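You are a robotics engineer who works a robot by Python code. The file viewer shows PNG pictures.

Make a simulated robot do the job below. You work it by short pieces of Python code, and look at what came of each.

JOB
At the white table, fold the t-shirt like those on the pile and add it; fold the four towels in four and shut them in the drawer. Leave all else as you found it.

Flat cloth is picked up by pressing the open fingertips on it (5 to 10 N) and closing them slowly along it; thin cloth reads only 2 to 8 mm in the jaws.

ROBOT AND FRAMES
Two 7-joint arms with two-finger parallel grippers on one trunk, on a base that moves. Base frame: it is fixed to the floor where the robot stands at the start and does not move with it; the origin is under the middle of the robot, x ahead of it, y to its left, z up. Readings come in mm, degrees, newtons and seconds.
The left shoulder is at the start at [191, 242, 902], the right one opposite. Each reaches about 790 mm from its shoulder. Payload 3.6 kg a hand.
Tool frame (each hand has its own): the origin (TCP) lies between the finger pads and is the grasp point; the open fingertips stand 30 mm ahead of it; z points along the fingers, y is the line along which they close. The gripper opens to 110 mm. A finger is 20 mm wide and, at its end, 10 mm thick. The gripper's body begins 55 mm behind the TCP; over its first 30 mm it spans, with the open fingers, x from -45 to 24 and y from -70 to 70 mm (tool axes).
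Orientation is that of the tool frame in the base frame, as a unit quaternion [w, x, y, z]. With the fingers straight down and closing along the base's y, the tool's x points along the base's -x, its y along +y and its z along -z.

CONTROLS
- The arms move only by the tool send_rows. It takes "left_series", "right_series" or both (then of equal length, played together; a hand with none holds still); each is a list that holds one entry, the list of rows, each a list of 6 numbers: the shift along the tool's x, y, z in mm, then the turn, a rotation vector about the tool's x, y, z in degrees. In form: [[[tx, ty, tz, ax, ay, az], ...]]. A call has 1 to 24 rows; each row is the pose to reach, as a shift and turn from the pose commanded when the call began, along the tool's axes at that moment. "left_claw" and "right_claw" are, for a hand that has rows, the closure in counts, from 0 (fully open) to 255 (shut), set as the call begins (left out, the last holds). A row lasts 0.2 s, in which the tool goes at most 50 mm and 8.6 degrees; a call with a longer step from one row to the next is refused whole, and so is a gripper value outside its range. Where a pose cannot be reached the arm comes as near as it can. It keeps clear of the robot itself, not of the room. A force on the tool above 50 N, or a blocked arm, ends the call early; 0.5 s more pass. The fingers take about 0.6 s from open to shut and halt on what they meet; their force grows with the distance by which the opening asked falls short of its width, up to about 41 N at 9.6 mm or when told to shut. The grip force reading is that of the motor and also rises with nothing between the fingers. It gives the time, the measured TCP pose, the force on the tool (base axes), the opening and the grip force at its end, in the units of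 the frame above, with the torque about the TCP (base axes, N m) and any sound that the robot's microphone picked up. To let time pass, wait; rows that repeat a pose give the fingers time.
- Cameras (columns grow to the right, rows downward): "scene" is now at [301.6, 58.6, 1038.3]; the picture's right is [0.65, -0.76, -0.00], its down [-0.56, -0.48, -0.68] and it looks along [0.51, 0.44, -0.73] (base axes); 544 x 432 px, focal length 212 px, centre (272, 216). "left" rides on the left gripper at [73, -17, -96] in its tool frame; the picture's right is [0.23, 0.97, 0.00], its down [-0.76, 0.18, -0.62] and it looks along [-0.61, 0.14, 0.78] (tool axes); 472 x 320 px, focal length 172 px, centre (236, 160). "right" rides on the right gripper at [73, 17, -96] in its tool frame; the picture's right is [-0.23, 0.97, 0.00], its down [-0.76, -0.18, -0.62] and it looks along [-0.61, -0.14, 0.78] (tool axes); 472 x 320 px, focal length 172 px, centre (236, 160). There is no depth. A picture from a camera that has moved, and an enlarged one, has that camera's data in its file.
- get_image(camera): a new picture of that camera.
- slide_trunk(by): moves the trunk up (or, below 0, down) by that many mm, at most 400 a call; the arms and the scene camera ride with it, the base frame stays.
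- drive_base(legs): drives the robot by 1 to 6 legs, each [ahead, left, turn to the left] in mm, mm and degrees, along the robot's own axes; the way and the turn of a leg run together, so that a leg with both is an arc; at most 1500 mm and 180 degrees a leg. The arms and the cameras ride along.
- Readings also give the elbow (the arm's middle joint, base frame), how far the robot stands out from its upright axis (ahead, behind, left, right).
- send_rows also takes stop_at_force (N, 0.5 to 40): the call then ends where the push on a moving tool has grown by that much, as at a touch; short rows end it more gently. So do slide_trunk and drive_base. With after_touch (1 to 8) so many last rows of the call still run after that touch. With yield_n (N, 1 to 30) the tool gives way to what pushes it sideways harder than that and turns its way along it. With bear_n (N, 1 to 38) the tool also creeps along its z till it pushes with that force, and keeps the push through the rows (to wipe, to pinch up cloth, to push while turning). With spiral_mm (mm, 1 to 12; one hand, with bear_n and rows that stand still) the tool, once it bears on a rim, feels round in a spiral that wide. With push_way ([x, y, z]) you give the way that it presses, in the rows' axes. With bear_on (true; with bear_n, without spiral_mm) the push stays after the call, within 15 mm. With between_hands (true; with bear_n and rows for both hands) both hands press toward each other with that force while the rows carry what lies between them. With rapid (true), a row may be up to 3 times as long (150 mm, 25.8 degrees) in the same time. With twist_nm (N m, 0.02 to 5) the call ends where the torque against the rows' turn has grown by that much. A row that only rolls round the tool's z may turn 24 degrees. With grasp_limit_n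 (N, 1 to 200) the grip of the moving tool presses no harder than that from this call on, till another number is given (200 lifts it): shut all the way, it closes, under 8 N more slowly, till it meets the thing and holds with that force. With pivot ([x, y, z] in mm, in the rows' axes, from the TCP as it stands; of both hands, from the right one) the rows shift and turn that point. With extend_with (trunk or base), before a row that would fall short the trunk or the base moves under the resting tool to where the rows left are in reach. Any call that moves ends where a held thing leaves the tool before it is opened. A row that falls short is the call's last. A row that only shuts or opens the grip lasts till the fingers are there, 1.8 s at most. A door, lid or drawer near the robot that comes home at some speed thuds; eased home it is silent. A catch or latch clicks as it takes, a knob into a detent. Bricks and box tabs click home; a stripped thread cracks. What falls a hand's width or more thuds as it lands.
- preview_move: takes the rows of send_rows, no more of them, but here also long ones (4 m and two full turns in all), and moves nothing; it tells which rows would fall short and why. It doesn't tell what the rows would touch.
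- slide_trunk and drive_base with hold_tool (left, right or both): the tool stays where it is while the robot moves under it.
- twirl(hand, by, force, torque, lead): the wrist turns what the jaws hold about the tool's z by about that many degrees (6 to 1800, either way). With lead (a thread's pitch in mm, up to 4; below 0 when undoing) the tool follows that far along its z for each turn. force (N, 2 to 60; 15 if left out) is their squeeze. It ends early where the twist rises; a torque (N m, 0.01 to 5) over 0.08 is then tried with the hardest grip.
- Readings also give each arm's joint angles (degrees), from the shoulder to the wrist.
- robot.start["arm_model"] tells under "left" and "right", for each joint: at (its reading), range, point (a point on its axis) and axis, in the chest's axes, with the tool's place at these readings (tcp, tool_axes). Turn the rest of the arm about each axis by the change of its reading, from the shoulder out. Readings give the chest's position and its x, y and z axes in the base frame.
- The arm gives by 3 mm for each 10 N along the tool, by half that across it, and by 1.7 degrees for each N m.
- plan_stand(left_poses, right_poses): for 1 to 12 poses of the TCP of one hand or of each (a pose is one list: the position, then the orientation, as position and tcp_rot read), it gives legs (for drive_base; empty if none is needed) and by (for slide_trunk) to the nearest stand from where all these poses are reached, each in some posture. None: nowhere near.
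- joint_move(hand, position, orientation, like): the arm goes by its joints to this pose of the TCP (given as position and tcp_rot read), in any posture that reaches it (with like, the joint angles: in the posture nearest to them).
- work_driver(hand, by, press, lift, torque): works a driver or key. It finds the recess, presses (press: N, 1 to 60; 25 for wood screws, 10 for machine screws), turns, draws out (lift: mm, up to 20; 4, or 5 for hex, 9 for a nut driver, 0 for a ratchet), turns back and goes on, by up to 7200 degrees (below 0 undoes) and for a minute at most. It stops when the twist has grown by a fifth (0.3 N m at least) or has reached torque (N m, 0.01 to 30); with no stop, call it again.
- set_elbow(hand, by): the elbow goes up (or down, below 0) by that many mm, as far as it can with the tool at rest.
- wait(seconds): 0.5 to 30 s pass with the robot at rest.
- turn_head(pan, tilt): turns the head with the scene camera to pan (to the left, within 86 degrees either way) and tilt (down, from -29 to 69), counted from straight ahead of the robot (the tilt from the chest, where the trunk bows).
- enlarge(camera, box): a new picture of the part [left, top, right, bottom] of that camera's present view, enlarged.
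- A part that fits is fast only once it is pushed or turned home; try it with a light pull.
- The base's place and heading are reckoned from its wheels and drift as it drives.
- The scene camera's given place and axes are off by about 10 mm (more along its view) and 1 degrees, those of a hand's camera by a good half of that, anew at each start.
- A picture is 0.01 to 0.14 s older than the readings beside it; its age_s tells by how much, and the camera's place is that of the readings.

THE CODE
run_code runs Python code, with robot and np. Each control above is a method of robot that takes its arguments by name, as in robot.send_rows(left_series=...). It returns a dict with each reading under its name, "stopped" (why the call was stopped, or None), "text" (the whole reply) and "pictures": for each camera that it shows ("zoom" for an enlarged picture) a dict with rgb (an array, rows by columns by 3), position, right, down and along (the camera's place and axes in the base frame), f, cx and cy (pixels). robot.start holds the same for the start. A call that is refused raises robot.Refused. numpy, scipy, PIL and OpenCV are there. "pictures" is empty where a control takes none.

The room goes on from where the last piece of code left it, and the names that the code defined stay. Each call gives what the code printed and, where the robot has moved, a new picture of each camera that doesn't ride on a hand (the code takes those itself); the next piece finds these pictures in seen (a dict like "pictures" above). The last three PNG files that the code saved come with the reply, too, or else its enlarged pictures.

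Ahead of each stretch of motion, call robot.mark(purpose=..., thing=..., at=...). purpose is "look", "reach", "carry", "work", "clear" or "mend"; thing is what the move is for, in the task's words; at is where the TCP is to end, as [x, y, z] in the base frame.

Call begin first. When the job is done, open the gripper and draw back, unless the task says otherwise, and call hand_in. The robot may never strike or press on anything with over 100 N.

Request:
begin()

```text
The code runs in /workdir/runs/start0.
t: 0.0
left_position: [417.0, 411.5, 875.8]
left_tcp_rot: [-0.002, -0.002, 1.0, 0.001]
left_wrist_force: [0.0, 0.0, 0.0]
left_wrist_torque: [0.0, 0.0, 0.0]
left_finger_gap: 109.9
left_grasp_force: 0.1
left_joint angles: [52.6, 129.7, -13.0, 125.6, 158.2, -98.0, 49.7]
left_elbow: [139.1, 486.0, 1091.7]
right_position: [414.3, -29.1, 894.0]
right_tcp_rot: [0.001, -0.003, 1.0, 0.001]
right_wrist_force: [0.0, 0.0, 0.0]
right_wrist_torque: [0.0, 0.0, 0.0]
right_finger_gap: 109.9
right_grasp_force: 0.0
right_joint angles: [151.3, 19.2, -83.3, 118.6, -90.1, 109.2, -114.2]
right_elbow: [446.1, -317.0, 1068.0]
trunk travel left (down, up): [-25.0, 738.0]
robot x, y, heading: [-2.0, -1.5, 0.1]
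stands out: [520.0, 270.0, 560.0, 380.0]
chest position: [174.0, 0.2, 911.3]
chest axes: [[0.8759, -0.0001, -0.4824], [0.0, 1.0, -0.0002], [0.4824, 0.0001, 0.8759]]
head pan, tilt: [40.7, 47.2]
at 0 s; pictures: scene
```

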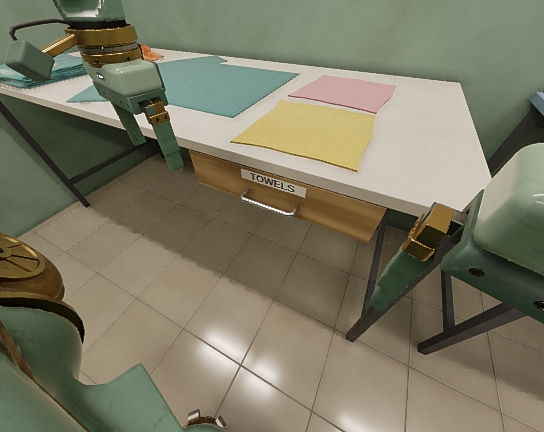

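```python
import json
from PIL import Image
s=robot.start
print(s.keys())
for k,v in s.items():
    if k not in('pictures','text'): print(k,v)
print(s['pictures'].keys())
p=robot.get_image(camera='scene')
print(p['text'])
print({k:v for k,v in p['pictures']['scene'].items() if k!='rgb'})
for c in ['left','right']:
    q=robot.get_image(camera=c)['pictures'][c]
    Image.fromarray(q['rgb']).resize((944,640),Image.LANCZOS).save(c+'.png')
    print({k:v for k,v in q.items() if k!='rgb'})
Image.fromarray(p['pictures']['scene']['rgb']).resize((1088,864),Image.LANCZOS).save('scene.png')
```

```text
dict_keys(['stopped', 'text', 't', 'left_position', 'left_tcp_rot', 'left_wrist_force', 'left_wrist_torque', 'left_finger_gap', 'left_grasp_force', 'left_joint angles', 'left_elbow', 'right_position', 'right_tcp_rot', 'right_wrist_force', 'right_wrist_torque', 'right_finger_gap', 'right_grasp_force', 'right_joint angles', 'right_elbow', 'trunk travel left (down, up)', 'robot x, y, heading', 'stands out', 'chest position', 'chest axes', 'head pan, tilt', 'pictures', 'arm_model'])
stopped None
t 0.0
left_position [417.0, 411.5, 875.8]
left_tcp_rot [-0.002, -0.002, 1.0, 0.001]
left_wrist_force [0.0, 0.0, 0.0]
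left_wrist_torque [0.0, 0.0, 0.0]
left_finger_gap 109.9
left_grasp_force 0.1
left_joint angles [52.6, 129.7, -13.0, 125.6, 158.2, -98.0, 49.7]
left_elbow [139.1, 486.0, 1091.7]
right_position [414.3, -29.1, 894.0]
right_tcp_rot [0.001, -0.003, 1.0, 0.001]
right_wrist_force [0.0, 0.0, 0.0]
right_wrist_torque [0.0, 0.0, 0.0]
right_finger_gap 109.9
right_grasp_force 0.0
right_joint angles [151.3, 19.2, -83.3, 118.6, -90.1, 109.2, -114.2]
right_elbow [446.1, -317.0, 1068.0]
trunk travel left (down, up) [-25.0, 738.0]
robot x, y, heading [-2.0, -1.5, 0.1]
stands out [520.0, 270.0, 560.0, 380.0]
chest position [174.0, 0.2, 911.3]
chest axes [[0.8759, -0.0001, -0.4824], [0.0, 1.0, -0.0002], [0.4824, 0.0001, 0.8759]]
head pan, tilt [40.7, 47.2]
arm_model {'left': {'at': [52.6, 129.74, -12.96, 125.63, 158.16, -98.0, 49.67], 'range': [[-66.0, 170.0], [-23.0, 147.0], [-147.0, 147.0], [2.0, 144.0], [-164.0, 164.0], [-164.0, 164.0], [-172.0, 172.0]], 'point': [[19.2, 173.5, 0.0], [19.2, 241.6, 0.1], [-28.4, 313.5, 36.4], [-118.1, 485.6, 140.7], [-35.9, 475.8, 190.6], [138.0, 410.9, 253.0], [164.4, 411.0, 204.7]], 'axis': [[0.0001, -1.0, -0.0001], [0.6068, -0.0001, 0.7949], [0.5083, -0.7688, -0.388], [0.4595, 0.6232, -0.6329], [-0.8881, 0.3313, -0.3186], [-0.8171, -0.5634, 0.122], [-0.4797, -0.0021, 0.8774]], 'slides': [False, False, False, False, False, False, False], 'tcp': [229.1, 411.3, 86.3], 'tool_axes': [[-0.8774, -0.003, -0.4797], [-0.0036, 1.0, 0.0004], [0.4797, 0.0021, -0.8774]]}, 'right': {'at': [151.27, 19.16, -83.3, 118.58, -90.13, 109.2, -114.19], 'range': [[-66.0, 170.0], [-23.0, 147.0], [-147.0, 147.0], [2.0, 144.0], [-164.0, 164.0], [-164.0, 164.0], [-172.0, 172.0]], 'point': [[19.2, -173.8, 0.0], [19.3, -241.9, 0.0], [61.7, -272.6, 77.5], [162.3, -316.9, 268.5], [159.0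, -221.9, 285.7], [125.9, -29.8, 266.9], [152.5, -29.7, 218.8]], 'axis': [[0.0001, -1.0, -0.0001], [0.8773, 0.0001, -0.48], [0.4534, -0.3283, 0.8286], [-0.8897, -0.1104, 0.4431], [-0.1694, 0.9809, -0.0959], [-0.4502, 0.352, -0.8207], [0.4848, 0.0019, -0.8746]], 'slides': [False, False, False, False, False, False, False], 'tcp': [218.0, -29.4, 100.7], 'tool_axes': [[-0.8746, -0.0048, -0.4848], [-0.0051, 1.0, -0.0007], [0.4848, 0.0019, -0.8746]]}}
dict_keys(['scene', 'right', 'left'])
taken
{'position': array([ 301.6,   58.6, 1038.3]), 'right': array([ 6.516e-01, -7.586e-01, -4.000e-04]), 'down': array([-0.5575, -0.4786, -0.6783]), 'along': array([ 0.5144,  0.4422, -0.7348]), 'f': 212.1, 'cx': 272.0, 'cy': 216.0, 'age_s': 0.023}
{'position': array([345.4, 393.9, 971.9]), 'right': array([-0.2306,  0.9731,  0.0029]), 'down': array([0.7625, 0.1789, 0.6218]), 'along': array([ 0.6046,  0.1456, -0.7831]), 'f': 172.2, 'cx': 236.0, 'cy': 160.0, 'age_s': 0.04}
{'position': array([341.2, -13.4, 989. ]), 'right': array([0.2218, 0.9751, 0.0028]), 'down': array([ 0.7605, -0.1748,  0.6254]), 'along': array([ 0.6102, -0.1366, -0.7804]), 'f': 172.2, 'cx': 236.0, 'cy': 160.0, 'age_s': 0.023}
at 0 s; pictures: left.png, right.png, scene.png
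```

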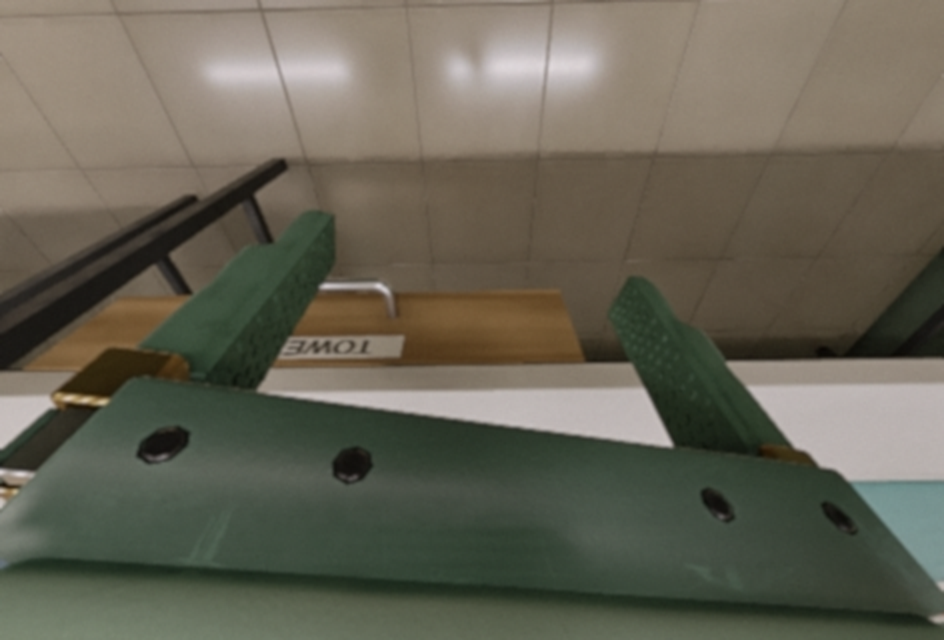

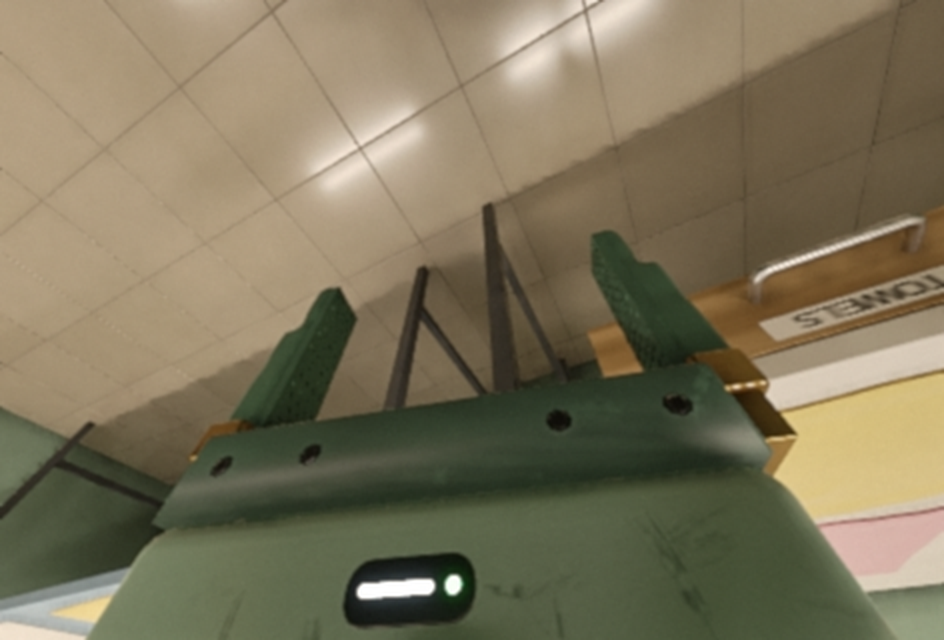

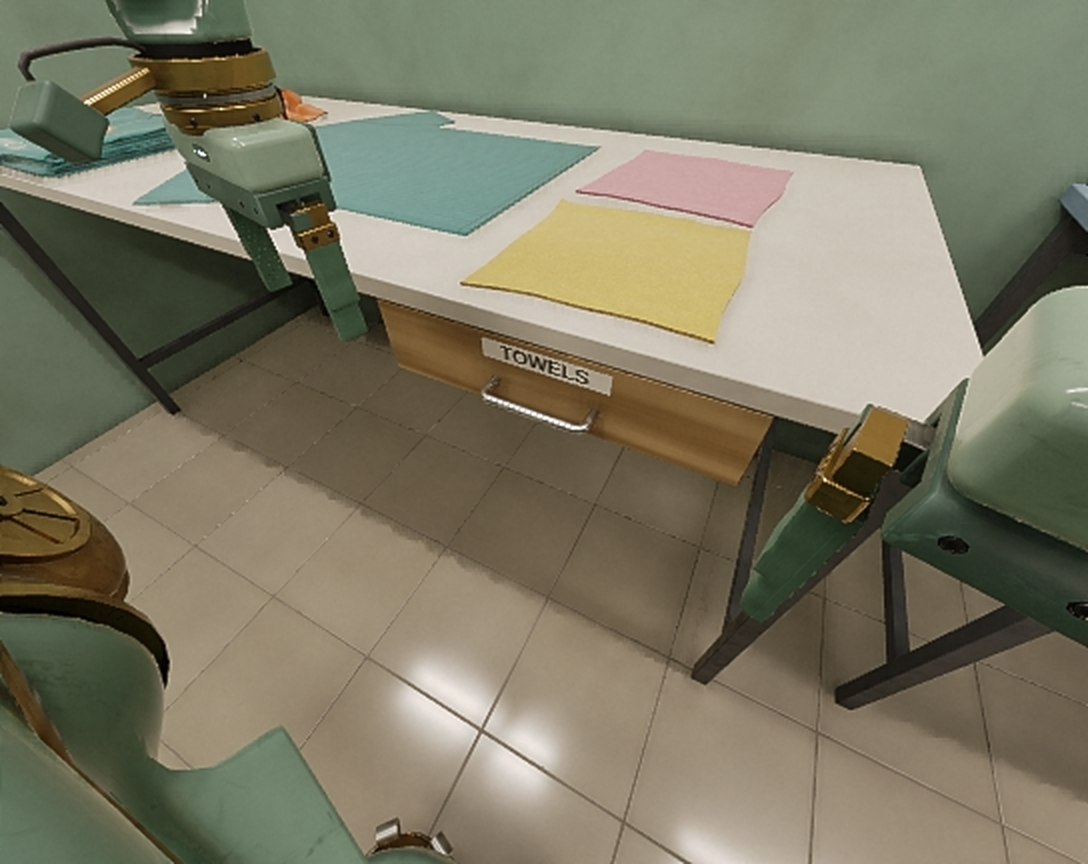

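```python
from scipy.spatial.transform import Rotation as R
import cv2
np.set_printoptions(precision=1,suppress=True)
def ray(p,u,v):
    d=np.array(p['along'])+np.array(p['right'])*(u-p['cx'])/p['f']+np.array(p['down'])*(v-p['cy'])/p['f']
    return d/np.linalg.norm(d)
def onz(p,u,v,z):
    d=ray(p,u,v);o=np.array(p['position']);return o+d*(z-o[2])/d[2]
def proj(p,X):
    X=np.array(X,float)-np.array(p['position'])
    w=X@np.array(p['along'])
    return np.stack([p['cx']+p['f']*(X@np.array(p['right']))/w,p['cy']+p['f']*(X@np.array(p['down']))/w],-1)
def tri(obs):
    A=np.zeros((3,3));b=np.zeros(3)
    for p,u,v in obs:
        d=ray(p,u,v);M=np.eye(3)-np.outer(d,d);A+=M;b+=M@np.array(p['position'])
    return np.linalg.solve(A,b)
def save(p,name,k=2):
    im=Image.fromarray(p['rgb']);im.resize((int(im.width*k),int(im.height*k)),Image.LANCZOS).save(name+'.png')
def pic(c='scene'):
    return robot.get_image(camera=c)['pictures'][c]
def zoom(box,c='scene'):
    return robot.enlarge(camera=c,box=list(box))['pictures']['zoom']
def show(r):
    for k in ['stopped','t','left_position','left_tcp_rot','left_wrist_force','left_finger_gap','right_position','right_tcp_rot','right_wrist_force','right_finger_gap','robot x, y, heading','trunk travel left (down, up)','chest position']:
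        if k in r: print(k,r[k])
P0=pic()
Z0=zoom([150,70,430,260])
print(Z0['rgb'].shape,{k:v for k,v in Z0.items() if k!='rgb'})
robot.mark(purpose='look',thing='the white table',at=[417,411,1175])
r=robot.slide_trunk(by=300)
print(r['text'])
P1=pic();save(P1,'scene')
```

```text
(432, 544, 3) {'position': array([ 301.6,   58.6, 1038.3]), 'right': array([ 0.7, -0.8, -0. ]), 'down': array([-0.6, -0.5, -0.7]), 'along': array([ 0.5,  0.4, -0.7]), 'f': 412.0, 'cx': 237.0, 'cy': 315.1, 'age_s': 0.023}
t: 4.2
left_position: [417.4, 411.1, 1175.3]
left_tcp_rot: [-0.001, -0.003, 1.0, 0.001]
left_wrist_force: [0.5, 0.1, 0.4]
left_wrist_torque: [-0.02, 0.08, 0.01]
left_finger_gap: 109.9
left_grasp_force: 0.0
left_joint angles: [-3.6, 136.3, 5.6, 102.8, 159.5, -88.0, 39.4]
left_elbow: [137.0, 455.0, 1425.9]
right_position: [414.4, -29.5, 1193.3]
right_tcp_rot: [0.003, -0.003, 1.0, 0.0]
right_wrist_force: [-0.1, 0.4, 0.0]
right_wrist_torque: [-0.04, -0.01, 0.0]
right_finger_gap: 109.9
right_grasp_force: 0.1
right_joint angles: [130.4, 17.0, -97.7, 96.7, -93.4, 108.1, -137.6]
right_elbow: [324.9, -306.1, 1373.0]
trunk travel left (down, up): [-325.0, 438.0]
robot x, y, heading: [-1.9, -1.5, 0.1]
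stands out: [480.0, 270.0, 530.0, 370.0]
chest position: [46.3, 0.1, 1210.6]
chest axes: [[0.9919, -0.0001, -0.1274], [0.0001, 1.0, -0.0001], [0.1274, 0.0001, 0.9919]]
head pan, tilt: [40.7, 47.2]
at 4 s; pictures: scene, scene.png
```

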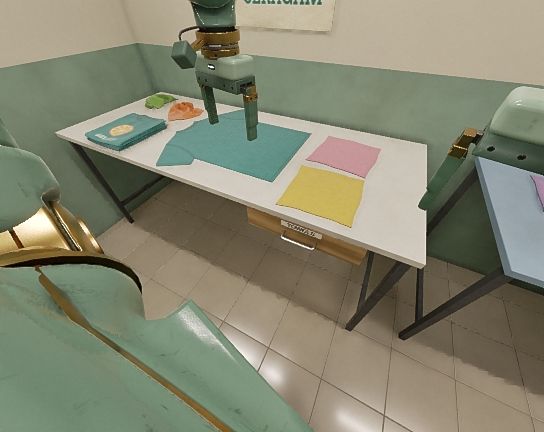

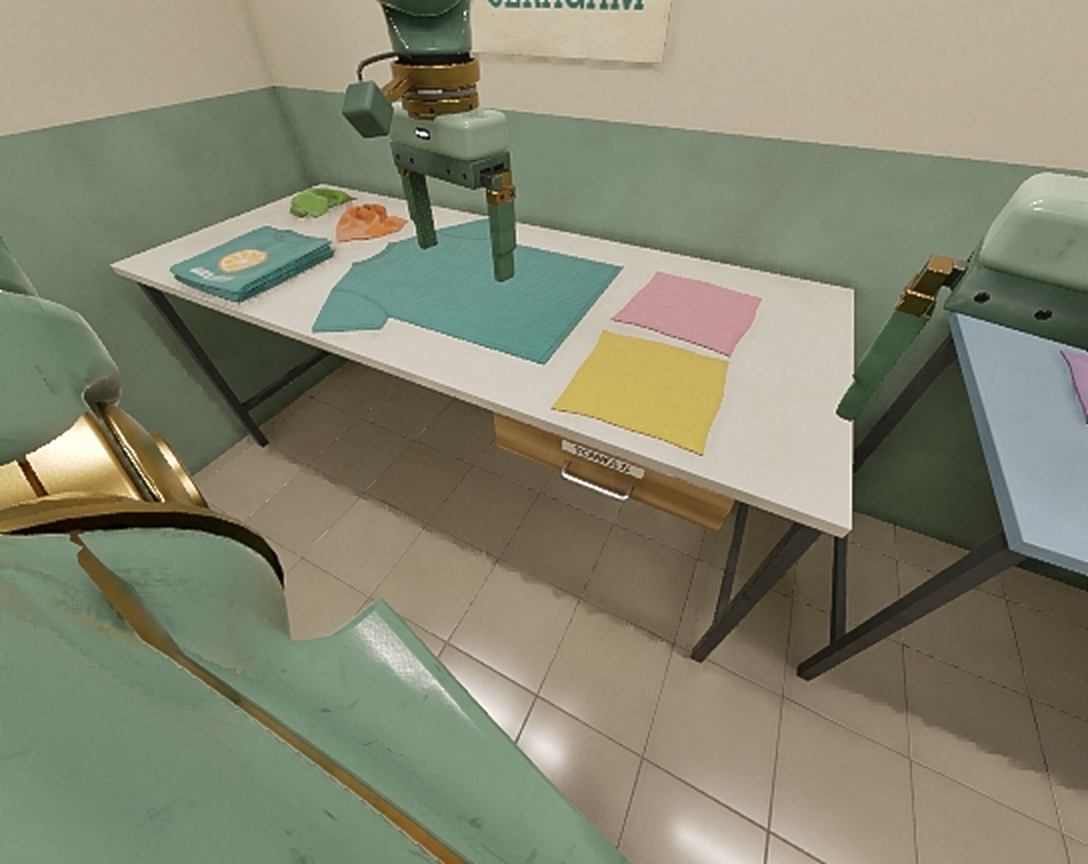

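```python
Z1=zoom([50,80,230,200]);save(Z1,'z1')
Z2=zoom([230,110,440,280]);save(Z2,'z2')
Z3=zoom([140,90,320,200]);save(Z3,'z3')
pairs={'yel FL':((461,283),(552,408)),'yel FR':((714,342),(703,454)),'pink BR':((793,171),(761,298)),'pink BL':((643,151),(657,272)),'tab BR':((919,165),(854,290)),'hem near':((467,234),(545,363)),'hem far':((599,147),(623,267)),'sleeve':((133,204),(312,331)),'leg':((700,682),(697,660)),'leg2':((176,413),(265,445))}
for k,(a,b) in pairs.items():
    print(k,tri([(P0,a[0]/2,a[1]/2),(P1,b[0]/2,b[1]/2)]))
print(P1['position'])
```

```text
yel FL [578.1 418.  803.3]
yel FR [661.1 154.5 800.8]
pink BR [1221.1  275.2  802.6]
pink BL [1175.9  547.3  798.4]
tab BR [1423.2  113.1  798.6]
hem near [677.2 518.9 798.6]
hem far [1144.8  634.3  796.8]
sleeve [ 422.2 1007.1  793.6]
leg [688.3 -49.6   7.4]
leg2 [ 262.7 1738.2  -16. ]
[ 137.8   58.6 1353.2]
at 4 s; pictures: z1.png, z2.png, z3.png
```

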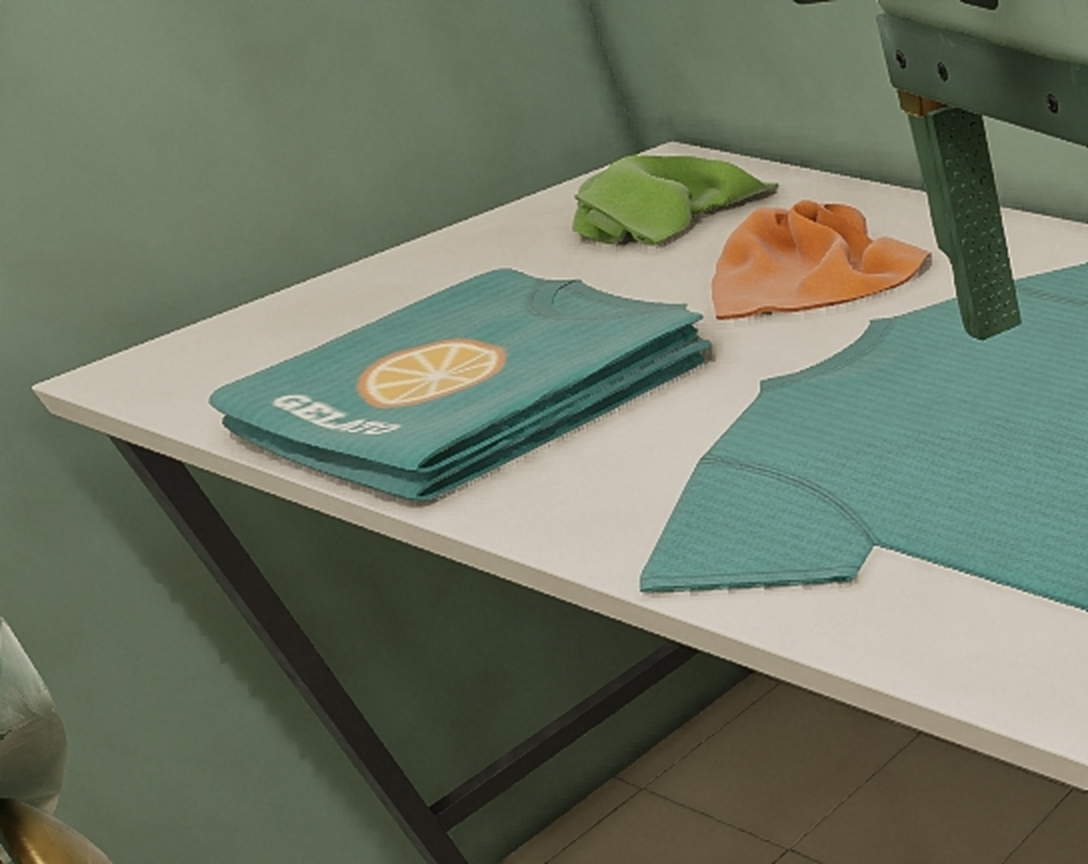

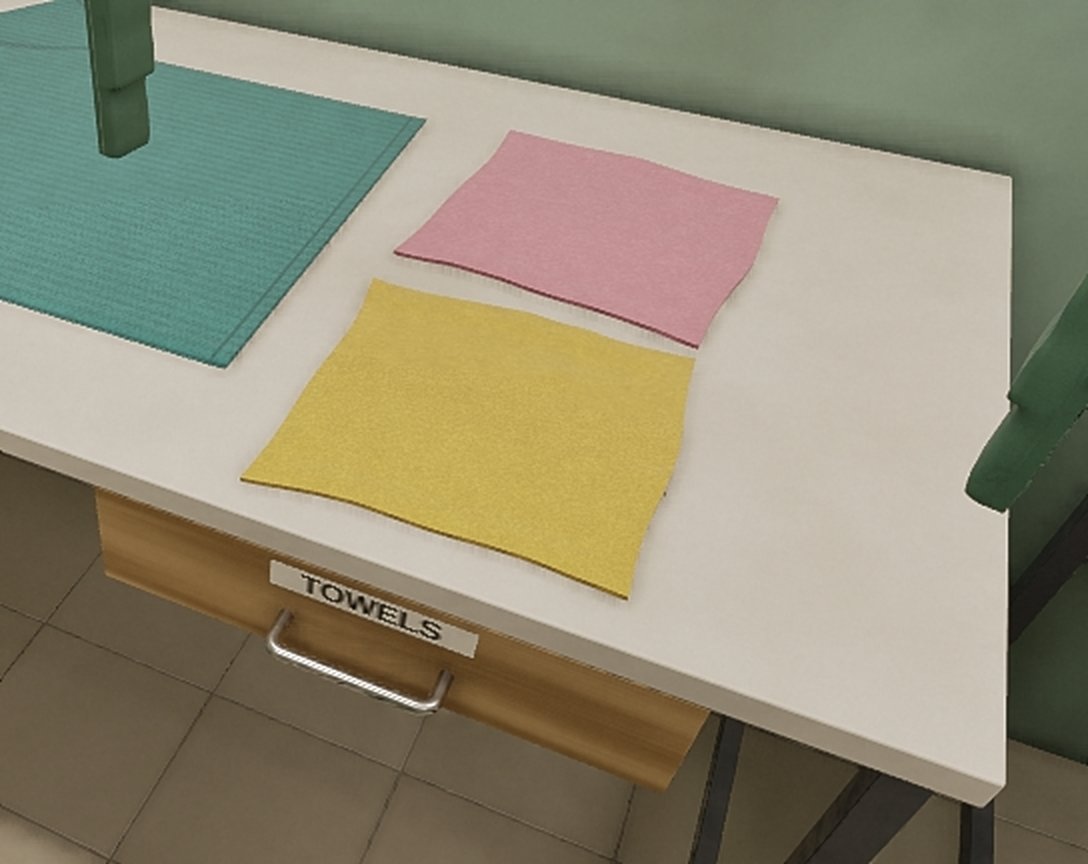

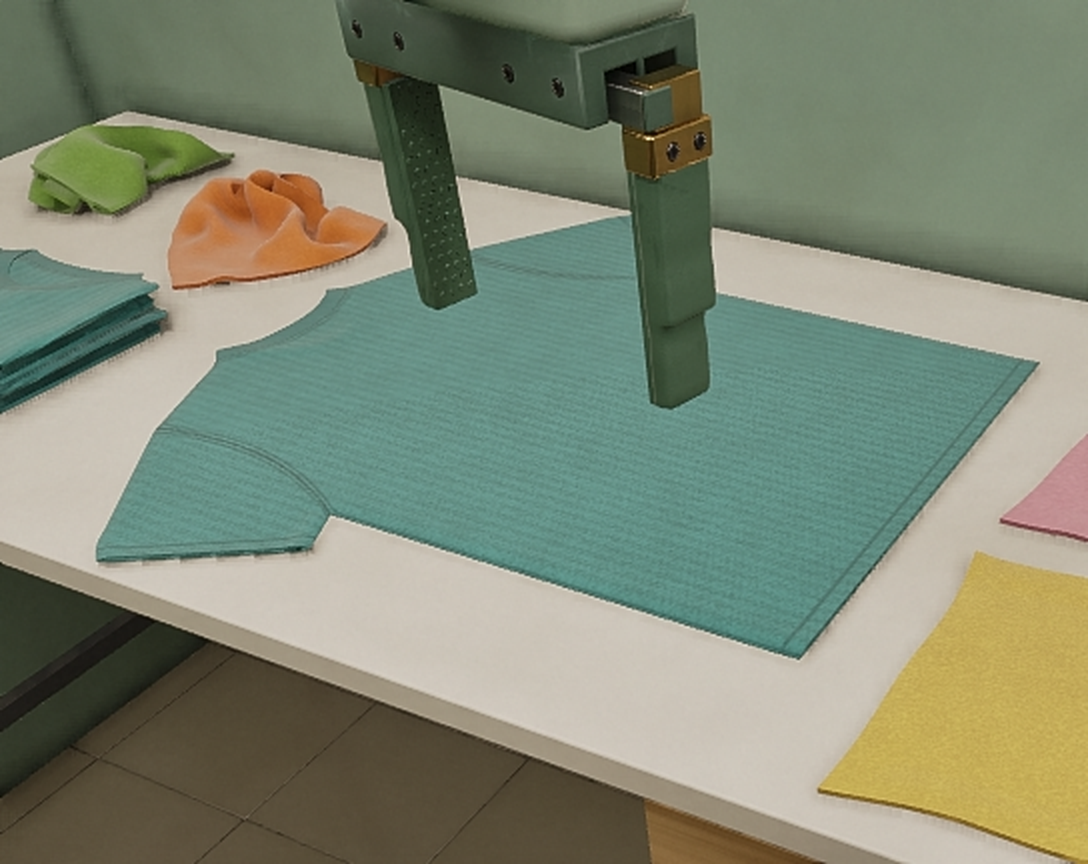

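```python
ZT=797
C={k:onz(P1,u/2,v/2,ZT) for k,(u,v) in {'FL':(110,264),'FR':(852,527),'BR':(854,290),'BL':(322,182)}.items()}
print(C)
e=C['FL']-C['FR'];print(np.degrees(np.arctan2(e[1],e[0])),np.linalg.norm(e))
e=C['BL']-C['BR'];print(np.degrees(np.arctan2(e[1],e[0])),np.linalg.norm(e))
e=C['BR']-C['FR'];print(np.degrees(np.arctan2(e[1],e[0])),np.linalg.norm(e))
e=C['BL']-C['FL'];print(np.degrees(np.arctan2(e[1],e[0])),np.linalg.norm(e))
```

```text
{'FL': array([ 219.7, 1739.9,  797. ]), 'FR': array([678.9, -76.7, 797. ]), 'BR': array([1427.2,  111.2,  797. ]), 'BL': array([ 971.9, 1921.6,  797. ])}
104.184980123034 1873.793694724352
104.11575603055398 1866.8236012211396
14.094912350000392 771.5341613576511
13.578990570690676 773.8319630664263
at 4 s; pictures: none, as the robot has not moved
```

```python
TH=np.radians(14.1);TO=np.array([678.9,-76.7,0.])
def RT(): return R.from_euler('z',TH).as_matrix()
def t2b(X): return np.array(X,float)@RT().T+TO
def b2t(X): return (np.array(X,float)-TO)@RT()
from PIL import ImageDraw
def ortho(ps,x0,x1,y0,y1,z=None,s=1.0,name='o',grid=50,pts=None):
    z=ZT if z is None else z
    if isinstance(ps,dict): ps=[ps]
    W=int((y1-y0)*s);H=int((x1-x0)*s)
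    yy,xx=np.meshgrid(y1-(np.arange(W)+.5)/s,x1-(np.arange(H)+.5)/s)
    B=t2b(np.stack([xx,yy,np.full_like(xx,z)],-1))
    out=np.zeros((H,W,3),np.uint8)
    for p in ps:
        uv=proj(p,B).astype(np.float32)-0.5
        w=(B-p['position'])@p['along']
        h_,w_=p['rgb'].shape[:2]
        m=(uv[...,0]>=0)&(uv[...,0]<=w_-1)&(uv[...,1]>=0)&(uv[...,1]<=h_-1)&(w>0)
        o=cv2.remap(np.ascontiguousarray(p['rgb']),uv[...,0],uv[...,1],cv2.INTER_CUBIC)
        out[m]=o[m]
    im=Image.fromarray(out).convert('RGBA');ov=Image.new('RGBA',im.size,(0,0,0,0));d=ImageDraw.Draw(ov)
    if grid:
        for y in range(int(np.ceil(y0/grid))*grid,int(y1)+1,grid):
            u=(y1-y)*s;d.line([(u,0),(u,H)],fill=(0,0,0,70 if y%100==0 else 30))
            if y%100==0 or s>1.4:d.text((u+2,2),str(y),fill=(255,0,0,255))
        for x in range(int(np.ceil(x0/grid))*grid,int(x1)+1,grid):
            v=(x1-x)*s;d.line([(0,v),(W,v)],fill=(0,0,0,70 if x%100==0 else 30))
            if x%100==0 or s>1.4:d.text((2,v+2),str(x),fill=(255,0,0,255))
    if pts is not None:
        for q in pts:
            u=(y1-q[1])*s;v=(x1-q[0])*s;d.ellipse([u-3,v-3,u+3,v+3],outline=(0,0,255,255))
    Image.alpha_composite(im,ov).convert('RGB').save(name+'.png')
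    return out
ortho([P1,Z1,Z2,Z3],-100,850,-50,1950,s=0.8)
print(b2t([0,0,0]))
Z4=zoom([80,100,175,160]);save(Z4,'z4')
Z5=zoom([440,130,544,300]);save(Z5,'z5')
```

```text
[-639.8  239.8    0. ]
at 4 s; pictures: o.png, z4.png, z5.png
```

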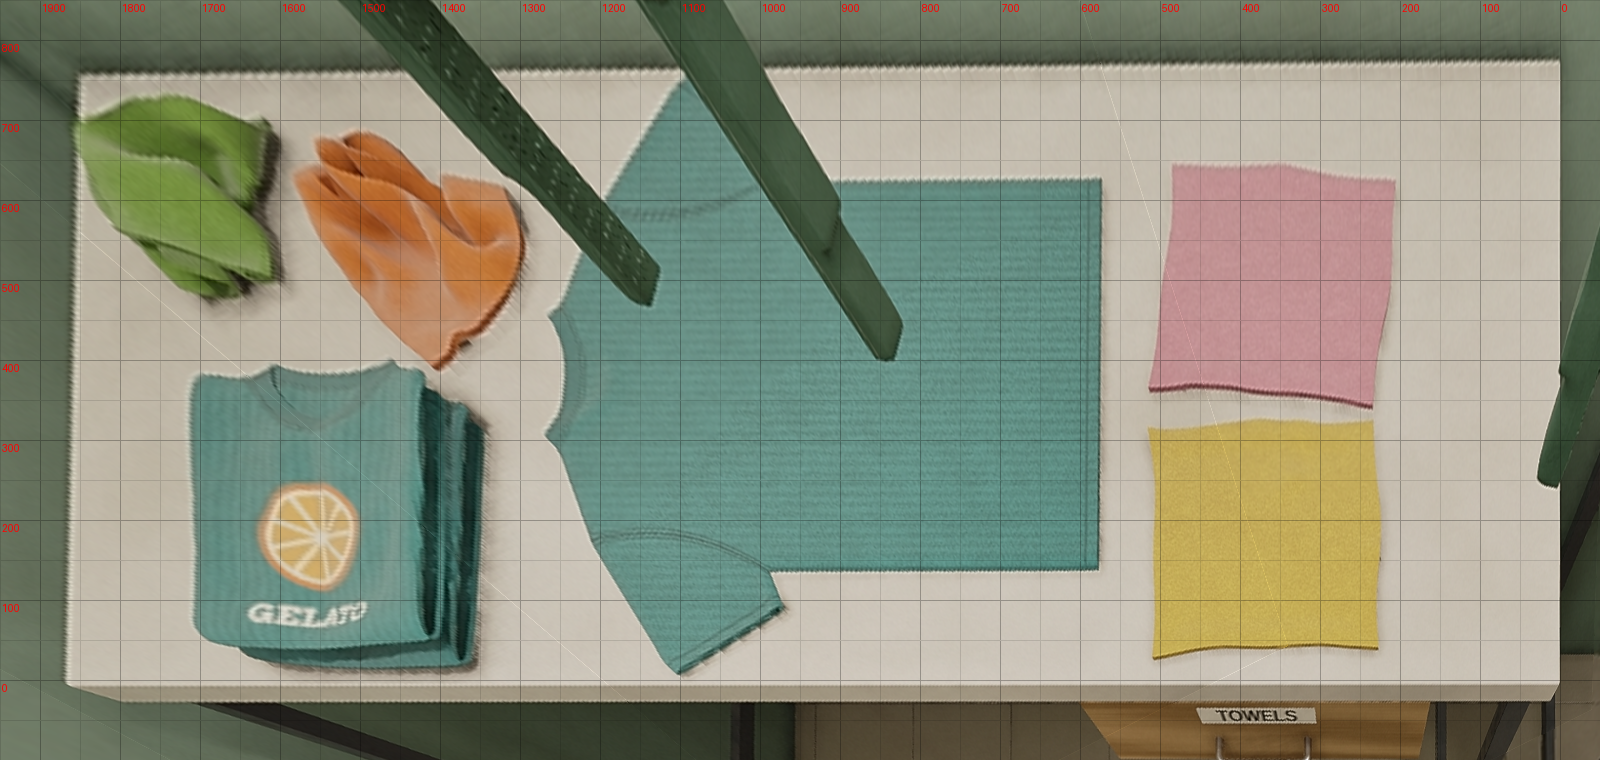

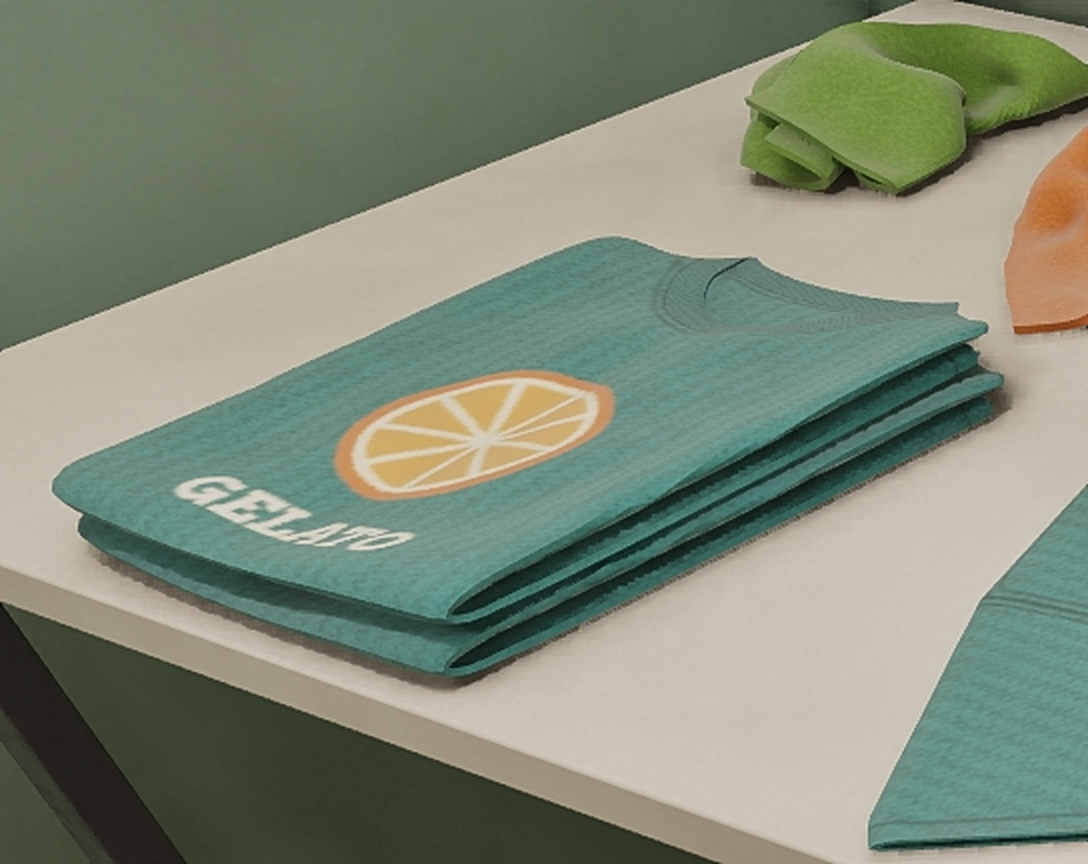

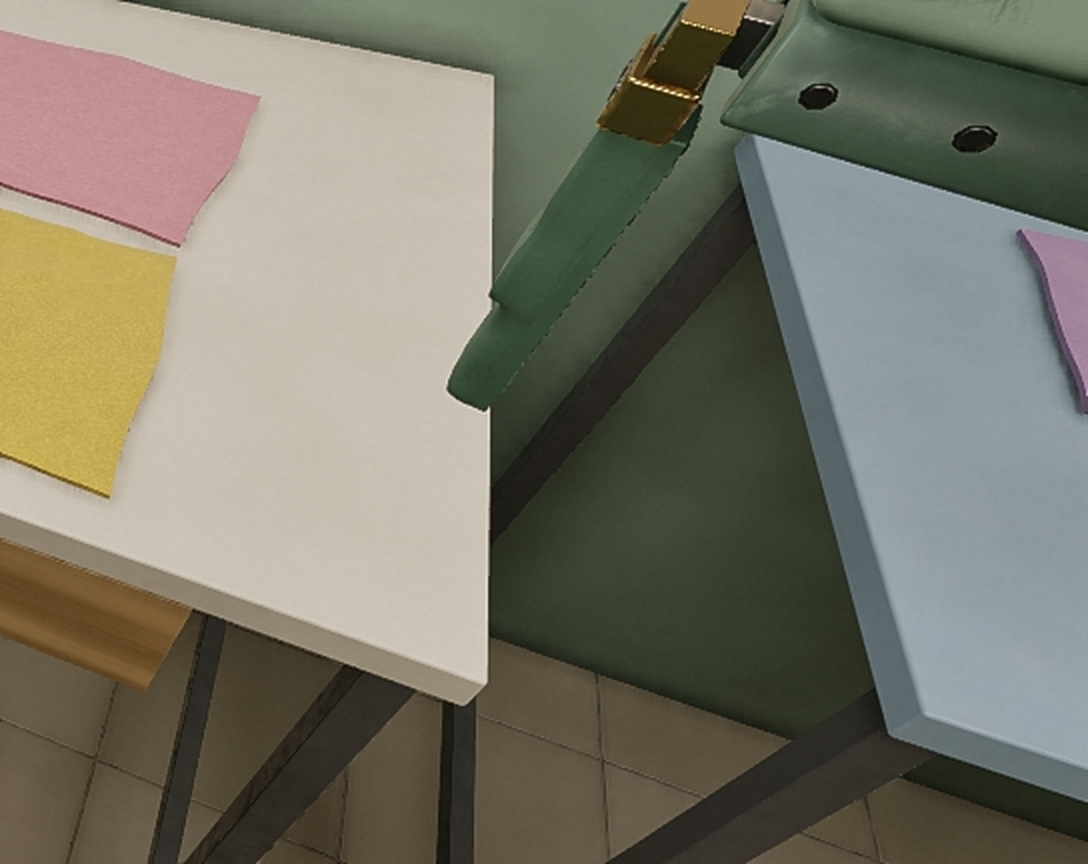

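```python
print(onz(P0,203,420,150),onz(P0,203,420,100))
AM=robot.start['arm_model']
def fk(h,q,full=False):
    m=AM[h];Rm=np.eye(3);t=np.zeros(3);pts=[];axs=[]
    for i in range(7):
        a=np.array(m['axis'][i]);a=a/np.linalg.norm(a);p=np.array(m['point'][i])
        pts.append(Rm@p+t);axs.append(Rm@a)
        Ri=R.from_rotvec(a*np.radians(q[i]-m['at'][i])).as_matrix()
        t=t+Rm@(p-Ri@p);Rm=Rm@Ri
    T=Rm@np.array(m['tcp'])+t;Ro=Rm@np.array(m['tool_axes']).T
    return (T,Ro,np.array(pts),np.array(axs)) if full else (T,Ro)
def q2R(q): return R.from_quat([q[1],q[2],q[3],q[0]]).as_matrix()
def R2q(M):
    q=R.from_matrix(M).as_quat();return [float(q[3]),float(q[0]),float(q[1]),float(q[2])]
S=r
for h in ['left','right']:
    T,Ro=fk(h,S[h+'_joint angles']);Ca=np.array(S['chest axes']).T
    print(Ca@T+S['chest position'],S[h+'_position'],R2q(Ca@Ro))
# probing reach
def down(yaw=0,tilt=0):
    # table-frame orientation: fingers down, tilt>0 points fingers toward the hand's heading (yaw)
    return R.from_euler('z',yaw,degrees=True).as_matrix()@R.from_euler('y',-tilt,degrees=True).as_matrix()@np.diag([-1.,1,-1])
for tl in [0,30,50]:
    pl=list(t2b([745,1095,827]))+R2q(RT()@down(0,tl))
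    pr=list(t2b([615,595,827]))+R2q(RT()@down(0,tl))
    a=robot.plan_stand(left_poses=[[float(x) for x in pl]],right_poses=[[float(x) for x in pr]])
    print(a['text'])
```

```text
[151.9 205.  150. ] [143.5 213.3 100. ]
[ 416.7  410.8 1176.1] [417.4, 411.1, 1175.3] [0.0004576206752555824, -0.0021690764120930114, 0.9999972645834491, 0.0007460003053112708]
[ 413.7  -29.6 1193.5] [414.4, -29.5, 1193.3] [0.0039662687629427465, -0.0024189879171580687, 0.9999891885301017, 0.00020008114767265173]
legs: None
by: None
legs: None
by: None
legs: None
by: None
at 4 s; pictures: scene
```

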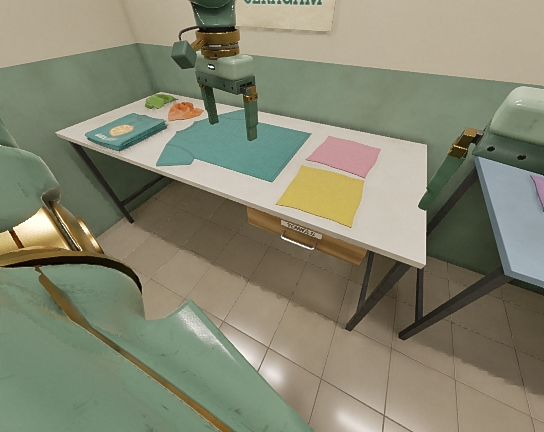

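```python
def pose(X,yaw=0,tilt=0): return [float(x) for x in list(t2b(X))+R2q(RT()@down(yaw,tilt))]
def ps(L=None,Rr=None):
    kw={}
    if L: kw['left_poses']=L
    if Rr: kw['right_poses']=Rr
    a=robot.plan_stand(**kw)
    if a['legs'] is None: return None
    x,y,th=S['robot x, y, heading']
    for l in a['legs']:
        if abs(l[2])<1e-6: dx,dy=l[0],l[1]
        else:
            w=np.radians(l[2]);dx=(l[0]*np.sin(w)-l[1]*(1-np.cos(w)))/w;dy=(l[0]*(1-np.cos(w))+l[1]*np.sin(w))/w
        t=np.radians(th);x+=dx*np.cos(t)-dy*np.sin(t);y+=dx*np.sin(t)+dy*np.cos(t);th+=l[2]
    return a['legs'],a['by'],b2t([x,y,0]),th-np.degrees(TH)
for X in [100,200,300,400,500,600,700]:
    for tl in [0,40]:
        print(X,tl,ps([pose([X,600,827],0,tl)],[pose([X,200,827],0,tl)]))
```

```text
100 0 ([[225.0, 150.0, 0.0]], -100.0, array([-387.4,  329.9,    0. ]), np.float64(-14.0))
100 40 ([[75.0, 75.0, 0.0]], -200.0, array([-551.1,  293.4,    0. ]), np.float64(-14.0))
200 0 ([[300.0, 225.0, 0.0]], -100.0, array([-296.4,  384.5,    0. ]), np.float64(-14.0))
200 40 ([[150.0, 150.0, 0.0]], -200.0, array([-460.1,  348. ,    0. ]), np.float64(-14.0))
300 0 ([[450.0, 150.0, 0.0]], -100.0, array([-169. ,  275.5,    0. ]), np.float64(-14.0))
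300 40 ([[225.0, 225.0, 0.0]], -200.0, array([-369.2,  402.7,    0. ]), np.float64(-14.0))
400 0 ([[450.0, 225.0, 0.0], [0.0, 0.0, 15.0]], -100.0, array([-150.9,  348.2,    0. ]), np.float64(1.0))
400 40 ([[300.0, 300.0, 0.0]], -200.0, array([-278.3,  457.3,    0. ]), np.float64(-14.0))
500 0 ([[450.0, 225.0, 0.0], [0.0, 0.0, 15.0]], -100.0, array([-150.9,  348.2,    0. ]), np.float64(1.0))
500 40 ([[450.0, 225.0, 0.0], [0.0, 0.0, 15.0]], -100.0, array([-150.9,  348.2,    0. ]), np.float64(1.0))
600 0 None
600 40 ([[450.0, 225.0, 0.0], [0.0, 0.0, 15.0]], -100.0, array([-150.9,  348.2,    0. ]), np.float64(1.0))
700 0 None
700 40 None
at 4 s; pictures: scene
```

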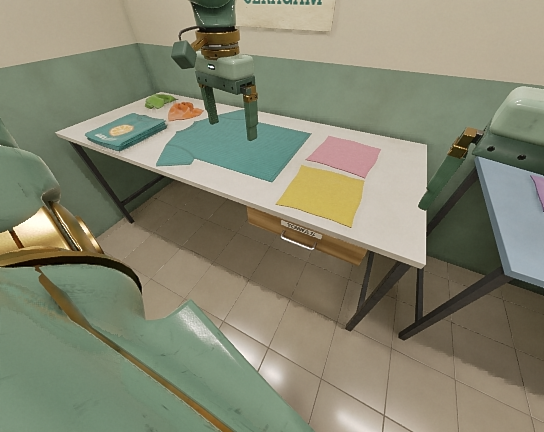

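```python
def upd(r):
    global S
    S={**S,**{k:v for k,v in r.items() if k not in('pictures',)}}
    return r
def basepose():
    x,y,th=S['robot x, y, heading'];p=b2t([x,y,0]);return np.array([p[0],p[1],th-np.degrees(TH)])
def leg_to(X,Y,hd=0):
    x,y,th=S['robot x, y, heading'];g=t2b([X,Y,0]);t=np.radians(th)
    d=np.array([[np.cos(t),np.sin(t)],[-np.sin(t),np.cos(t)]])@(g[:2]-[x,y])
    w=np.radians(hd)+TH-t
    if abs(w)>1e-4:
        M=np.array([[np.sin(w),-(1-np.cos(w))],[1-np.cos(w),np.sin(w)]])/w
        d=np.linalg.solve(M,d)
    return [float(d[0]),float(d[1]),float(np.degrees(w))]
l=leg_to(-430,850);print(l)
robot.mark(purpose='reach',thing='t-shirt',at=[float(x) for x in t2b([-13,1261,1175])])
r=upd(robot.drive_base(legs=[l]));show(r);print(basepose())
r=upd(robot.turn_head(pan=0,tilt=52))
P2=pic();save(P2,'scene')
```

```text
[136.2396368686099, 634.0653573946955, 13.999999999999998]
stopped None
t 8.3
left_position [369.8, 1148.2, 1176.5]
left_tcp_rot [0.0, -0.124, 0.992, 0.001]
left_wrist_force [0.4, -0.5, 0.2]
left_finger_gap 109.9
right_position [472.4, 720.1, 1194.2]
right_tcp_rot [0.003, -0.123, 0.992, 0.001]
right_wrist_force [-0.6, 0.1, 0.2]
right_finger_gap 109.9
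robot x, y, heading [64.6, 650.6, 14.0]
trunk travel left (down, up) [-324.0, 439.0]
chest position [108.3, 660.6, 1210.6]
[-418.6  855.    -0.1]
at 10 s; pictures: scene, scene.png
```

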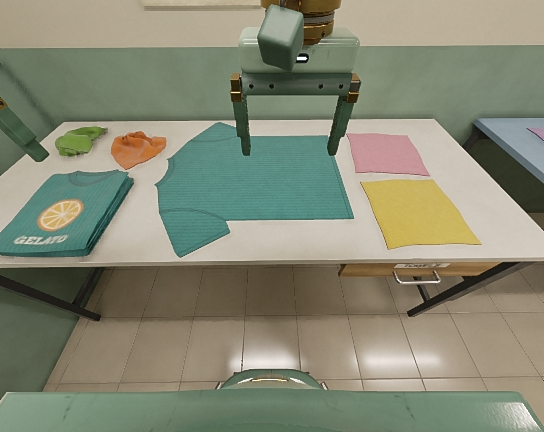

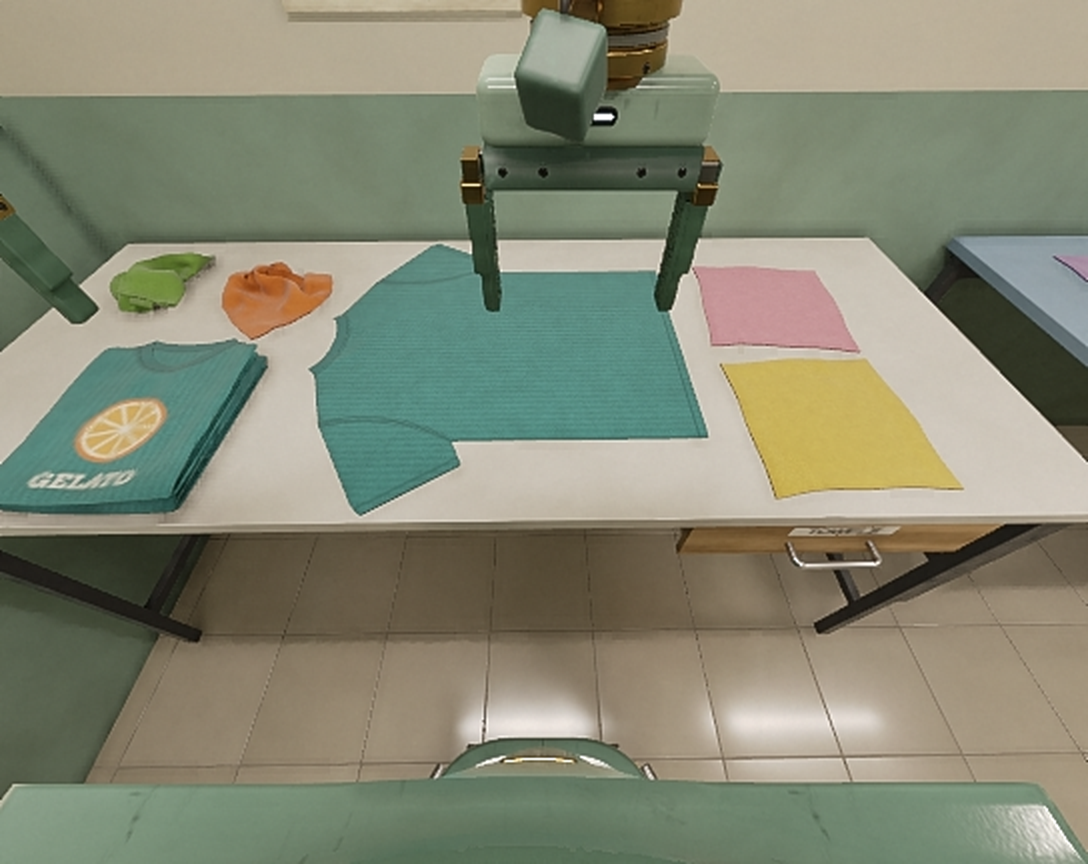

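```python
print(b2t(P2['position']),P2['along']@RT())
for z in [150,250,350]: print(z,b2t(onz(P2,272,369,z)))
for z in [770,800,1000,1200,1250]: print(z,b2t(onz(P2,272,389,z)))
Za=zoom([0,110,272,326]);Zb=zoom([136,110,408,326]);Zc=zoom([272,110,544,326])
ortho([P2,Za,Zc,Zb],-100,850,-50,1950,s=0.8)
def tips(h,gap=None):
    g=S[h+'_finger_gap'] if gap is None else gap
    M=q2R(S[h+'_tcp_rot']);p=np.array(S[h+'_position'])
    return [p+M@np.array([0,s*(g/2+5),30]) for s in(1,-1)]
Zt=zoom([220,110,356,190])
im=Image.fromarray(Zt['rgb']).resize((1088,864),Image.LANCZOS);d=ImageDraw.Draw(im)
M=q2R(S['right_tcp_rot']);p=np.array(S['right_position'])
for s in (1,-1):
  for x in(-10,10):
    for y in (0,10):
        u,v=proj(Zt,p+M@np.array([x,s*(55+y),30]))*2;d.ellipse([u-2,v-2,u+2,v+2],outline=(255,0,0))
im.save('zt.png')
Zp=zoom([0,150,150,270]);save(Zp,'zp')
```

```text
[-265.6  854.7 1346. ] [ 0.6 -0.  -0.8]
150 [-220.7  854.4  150. ]
250 [-224.5  854.5  250. ]
350 [-228.2  854.5  350. ]
770 [-278.1  854.7  770. ]
800 [-277.5  854.7  800. ]
1000 [-273.1  854.7 1000. ]
1200 [-268.8  854.7 1200. ]
1250 [-267.7  854.7 1250. ]
at 10 s; pictures: o.png, zt.png, zp.png
```

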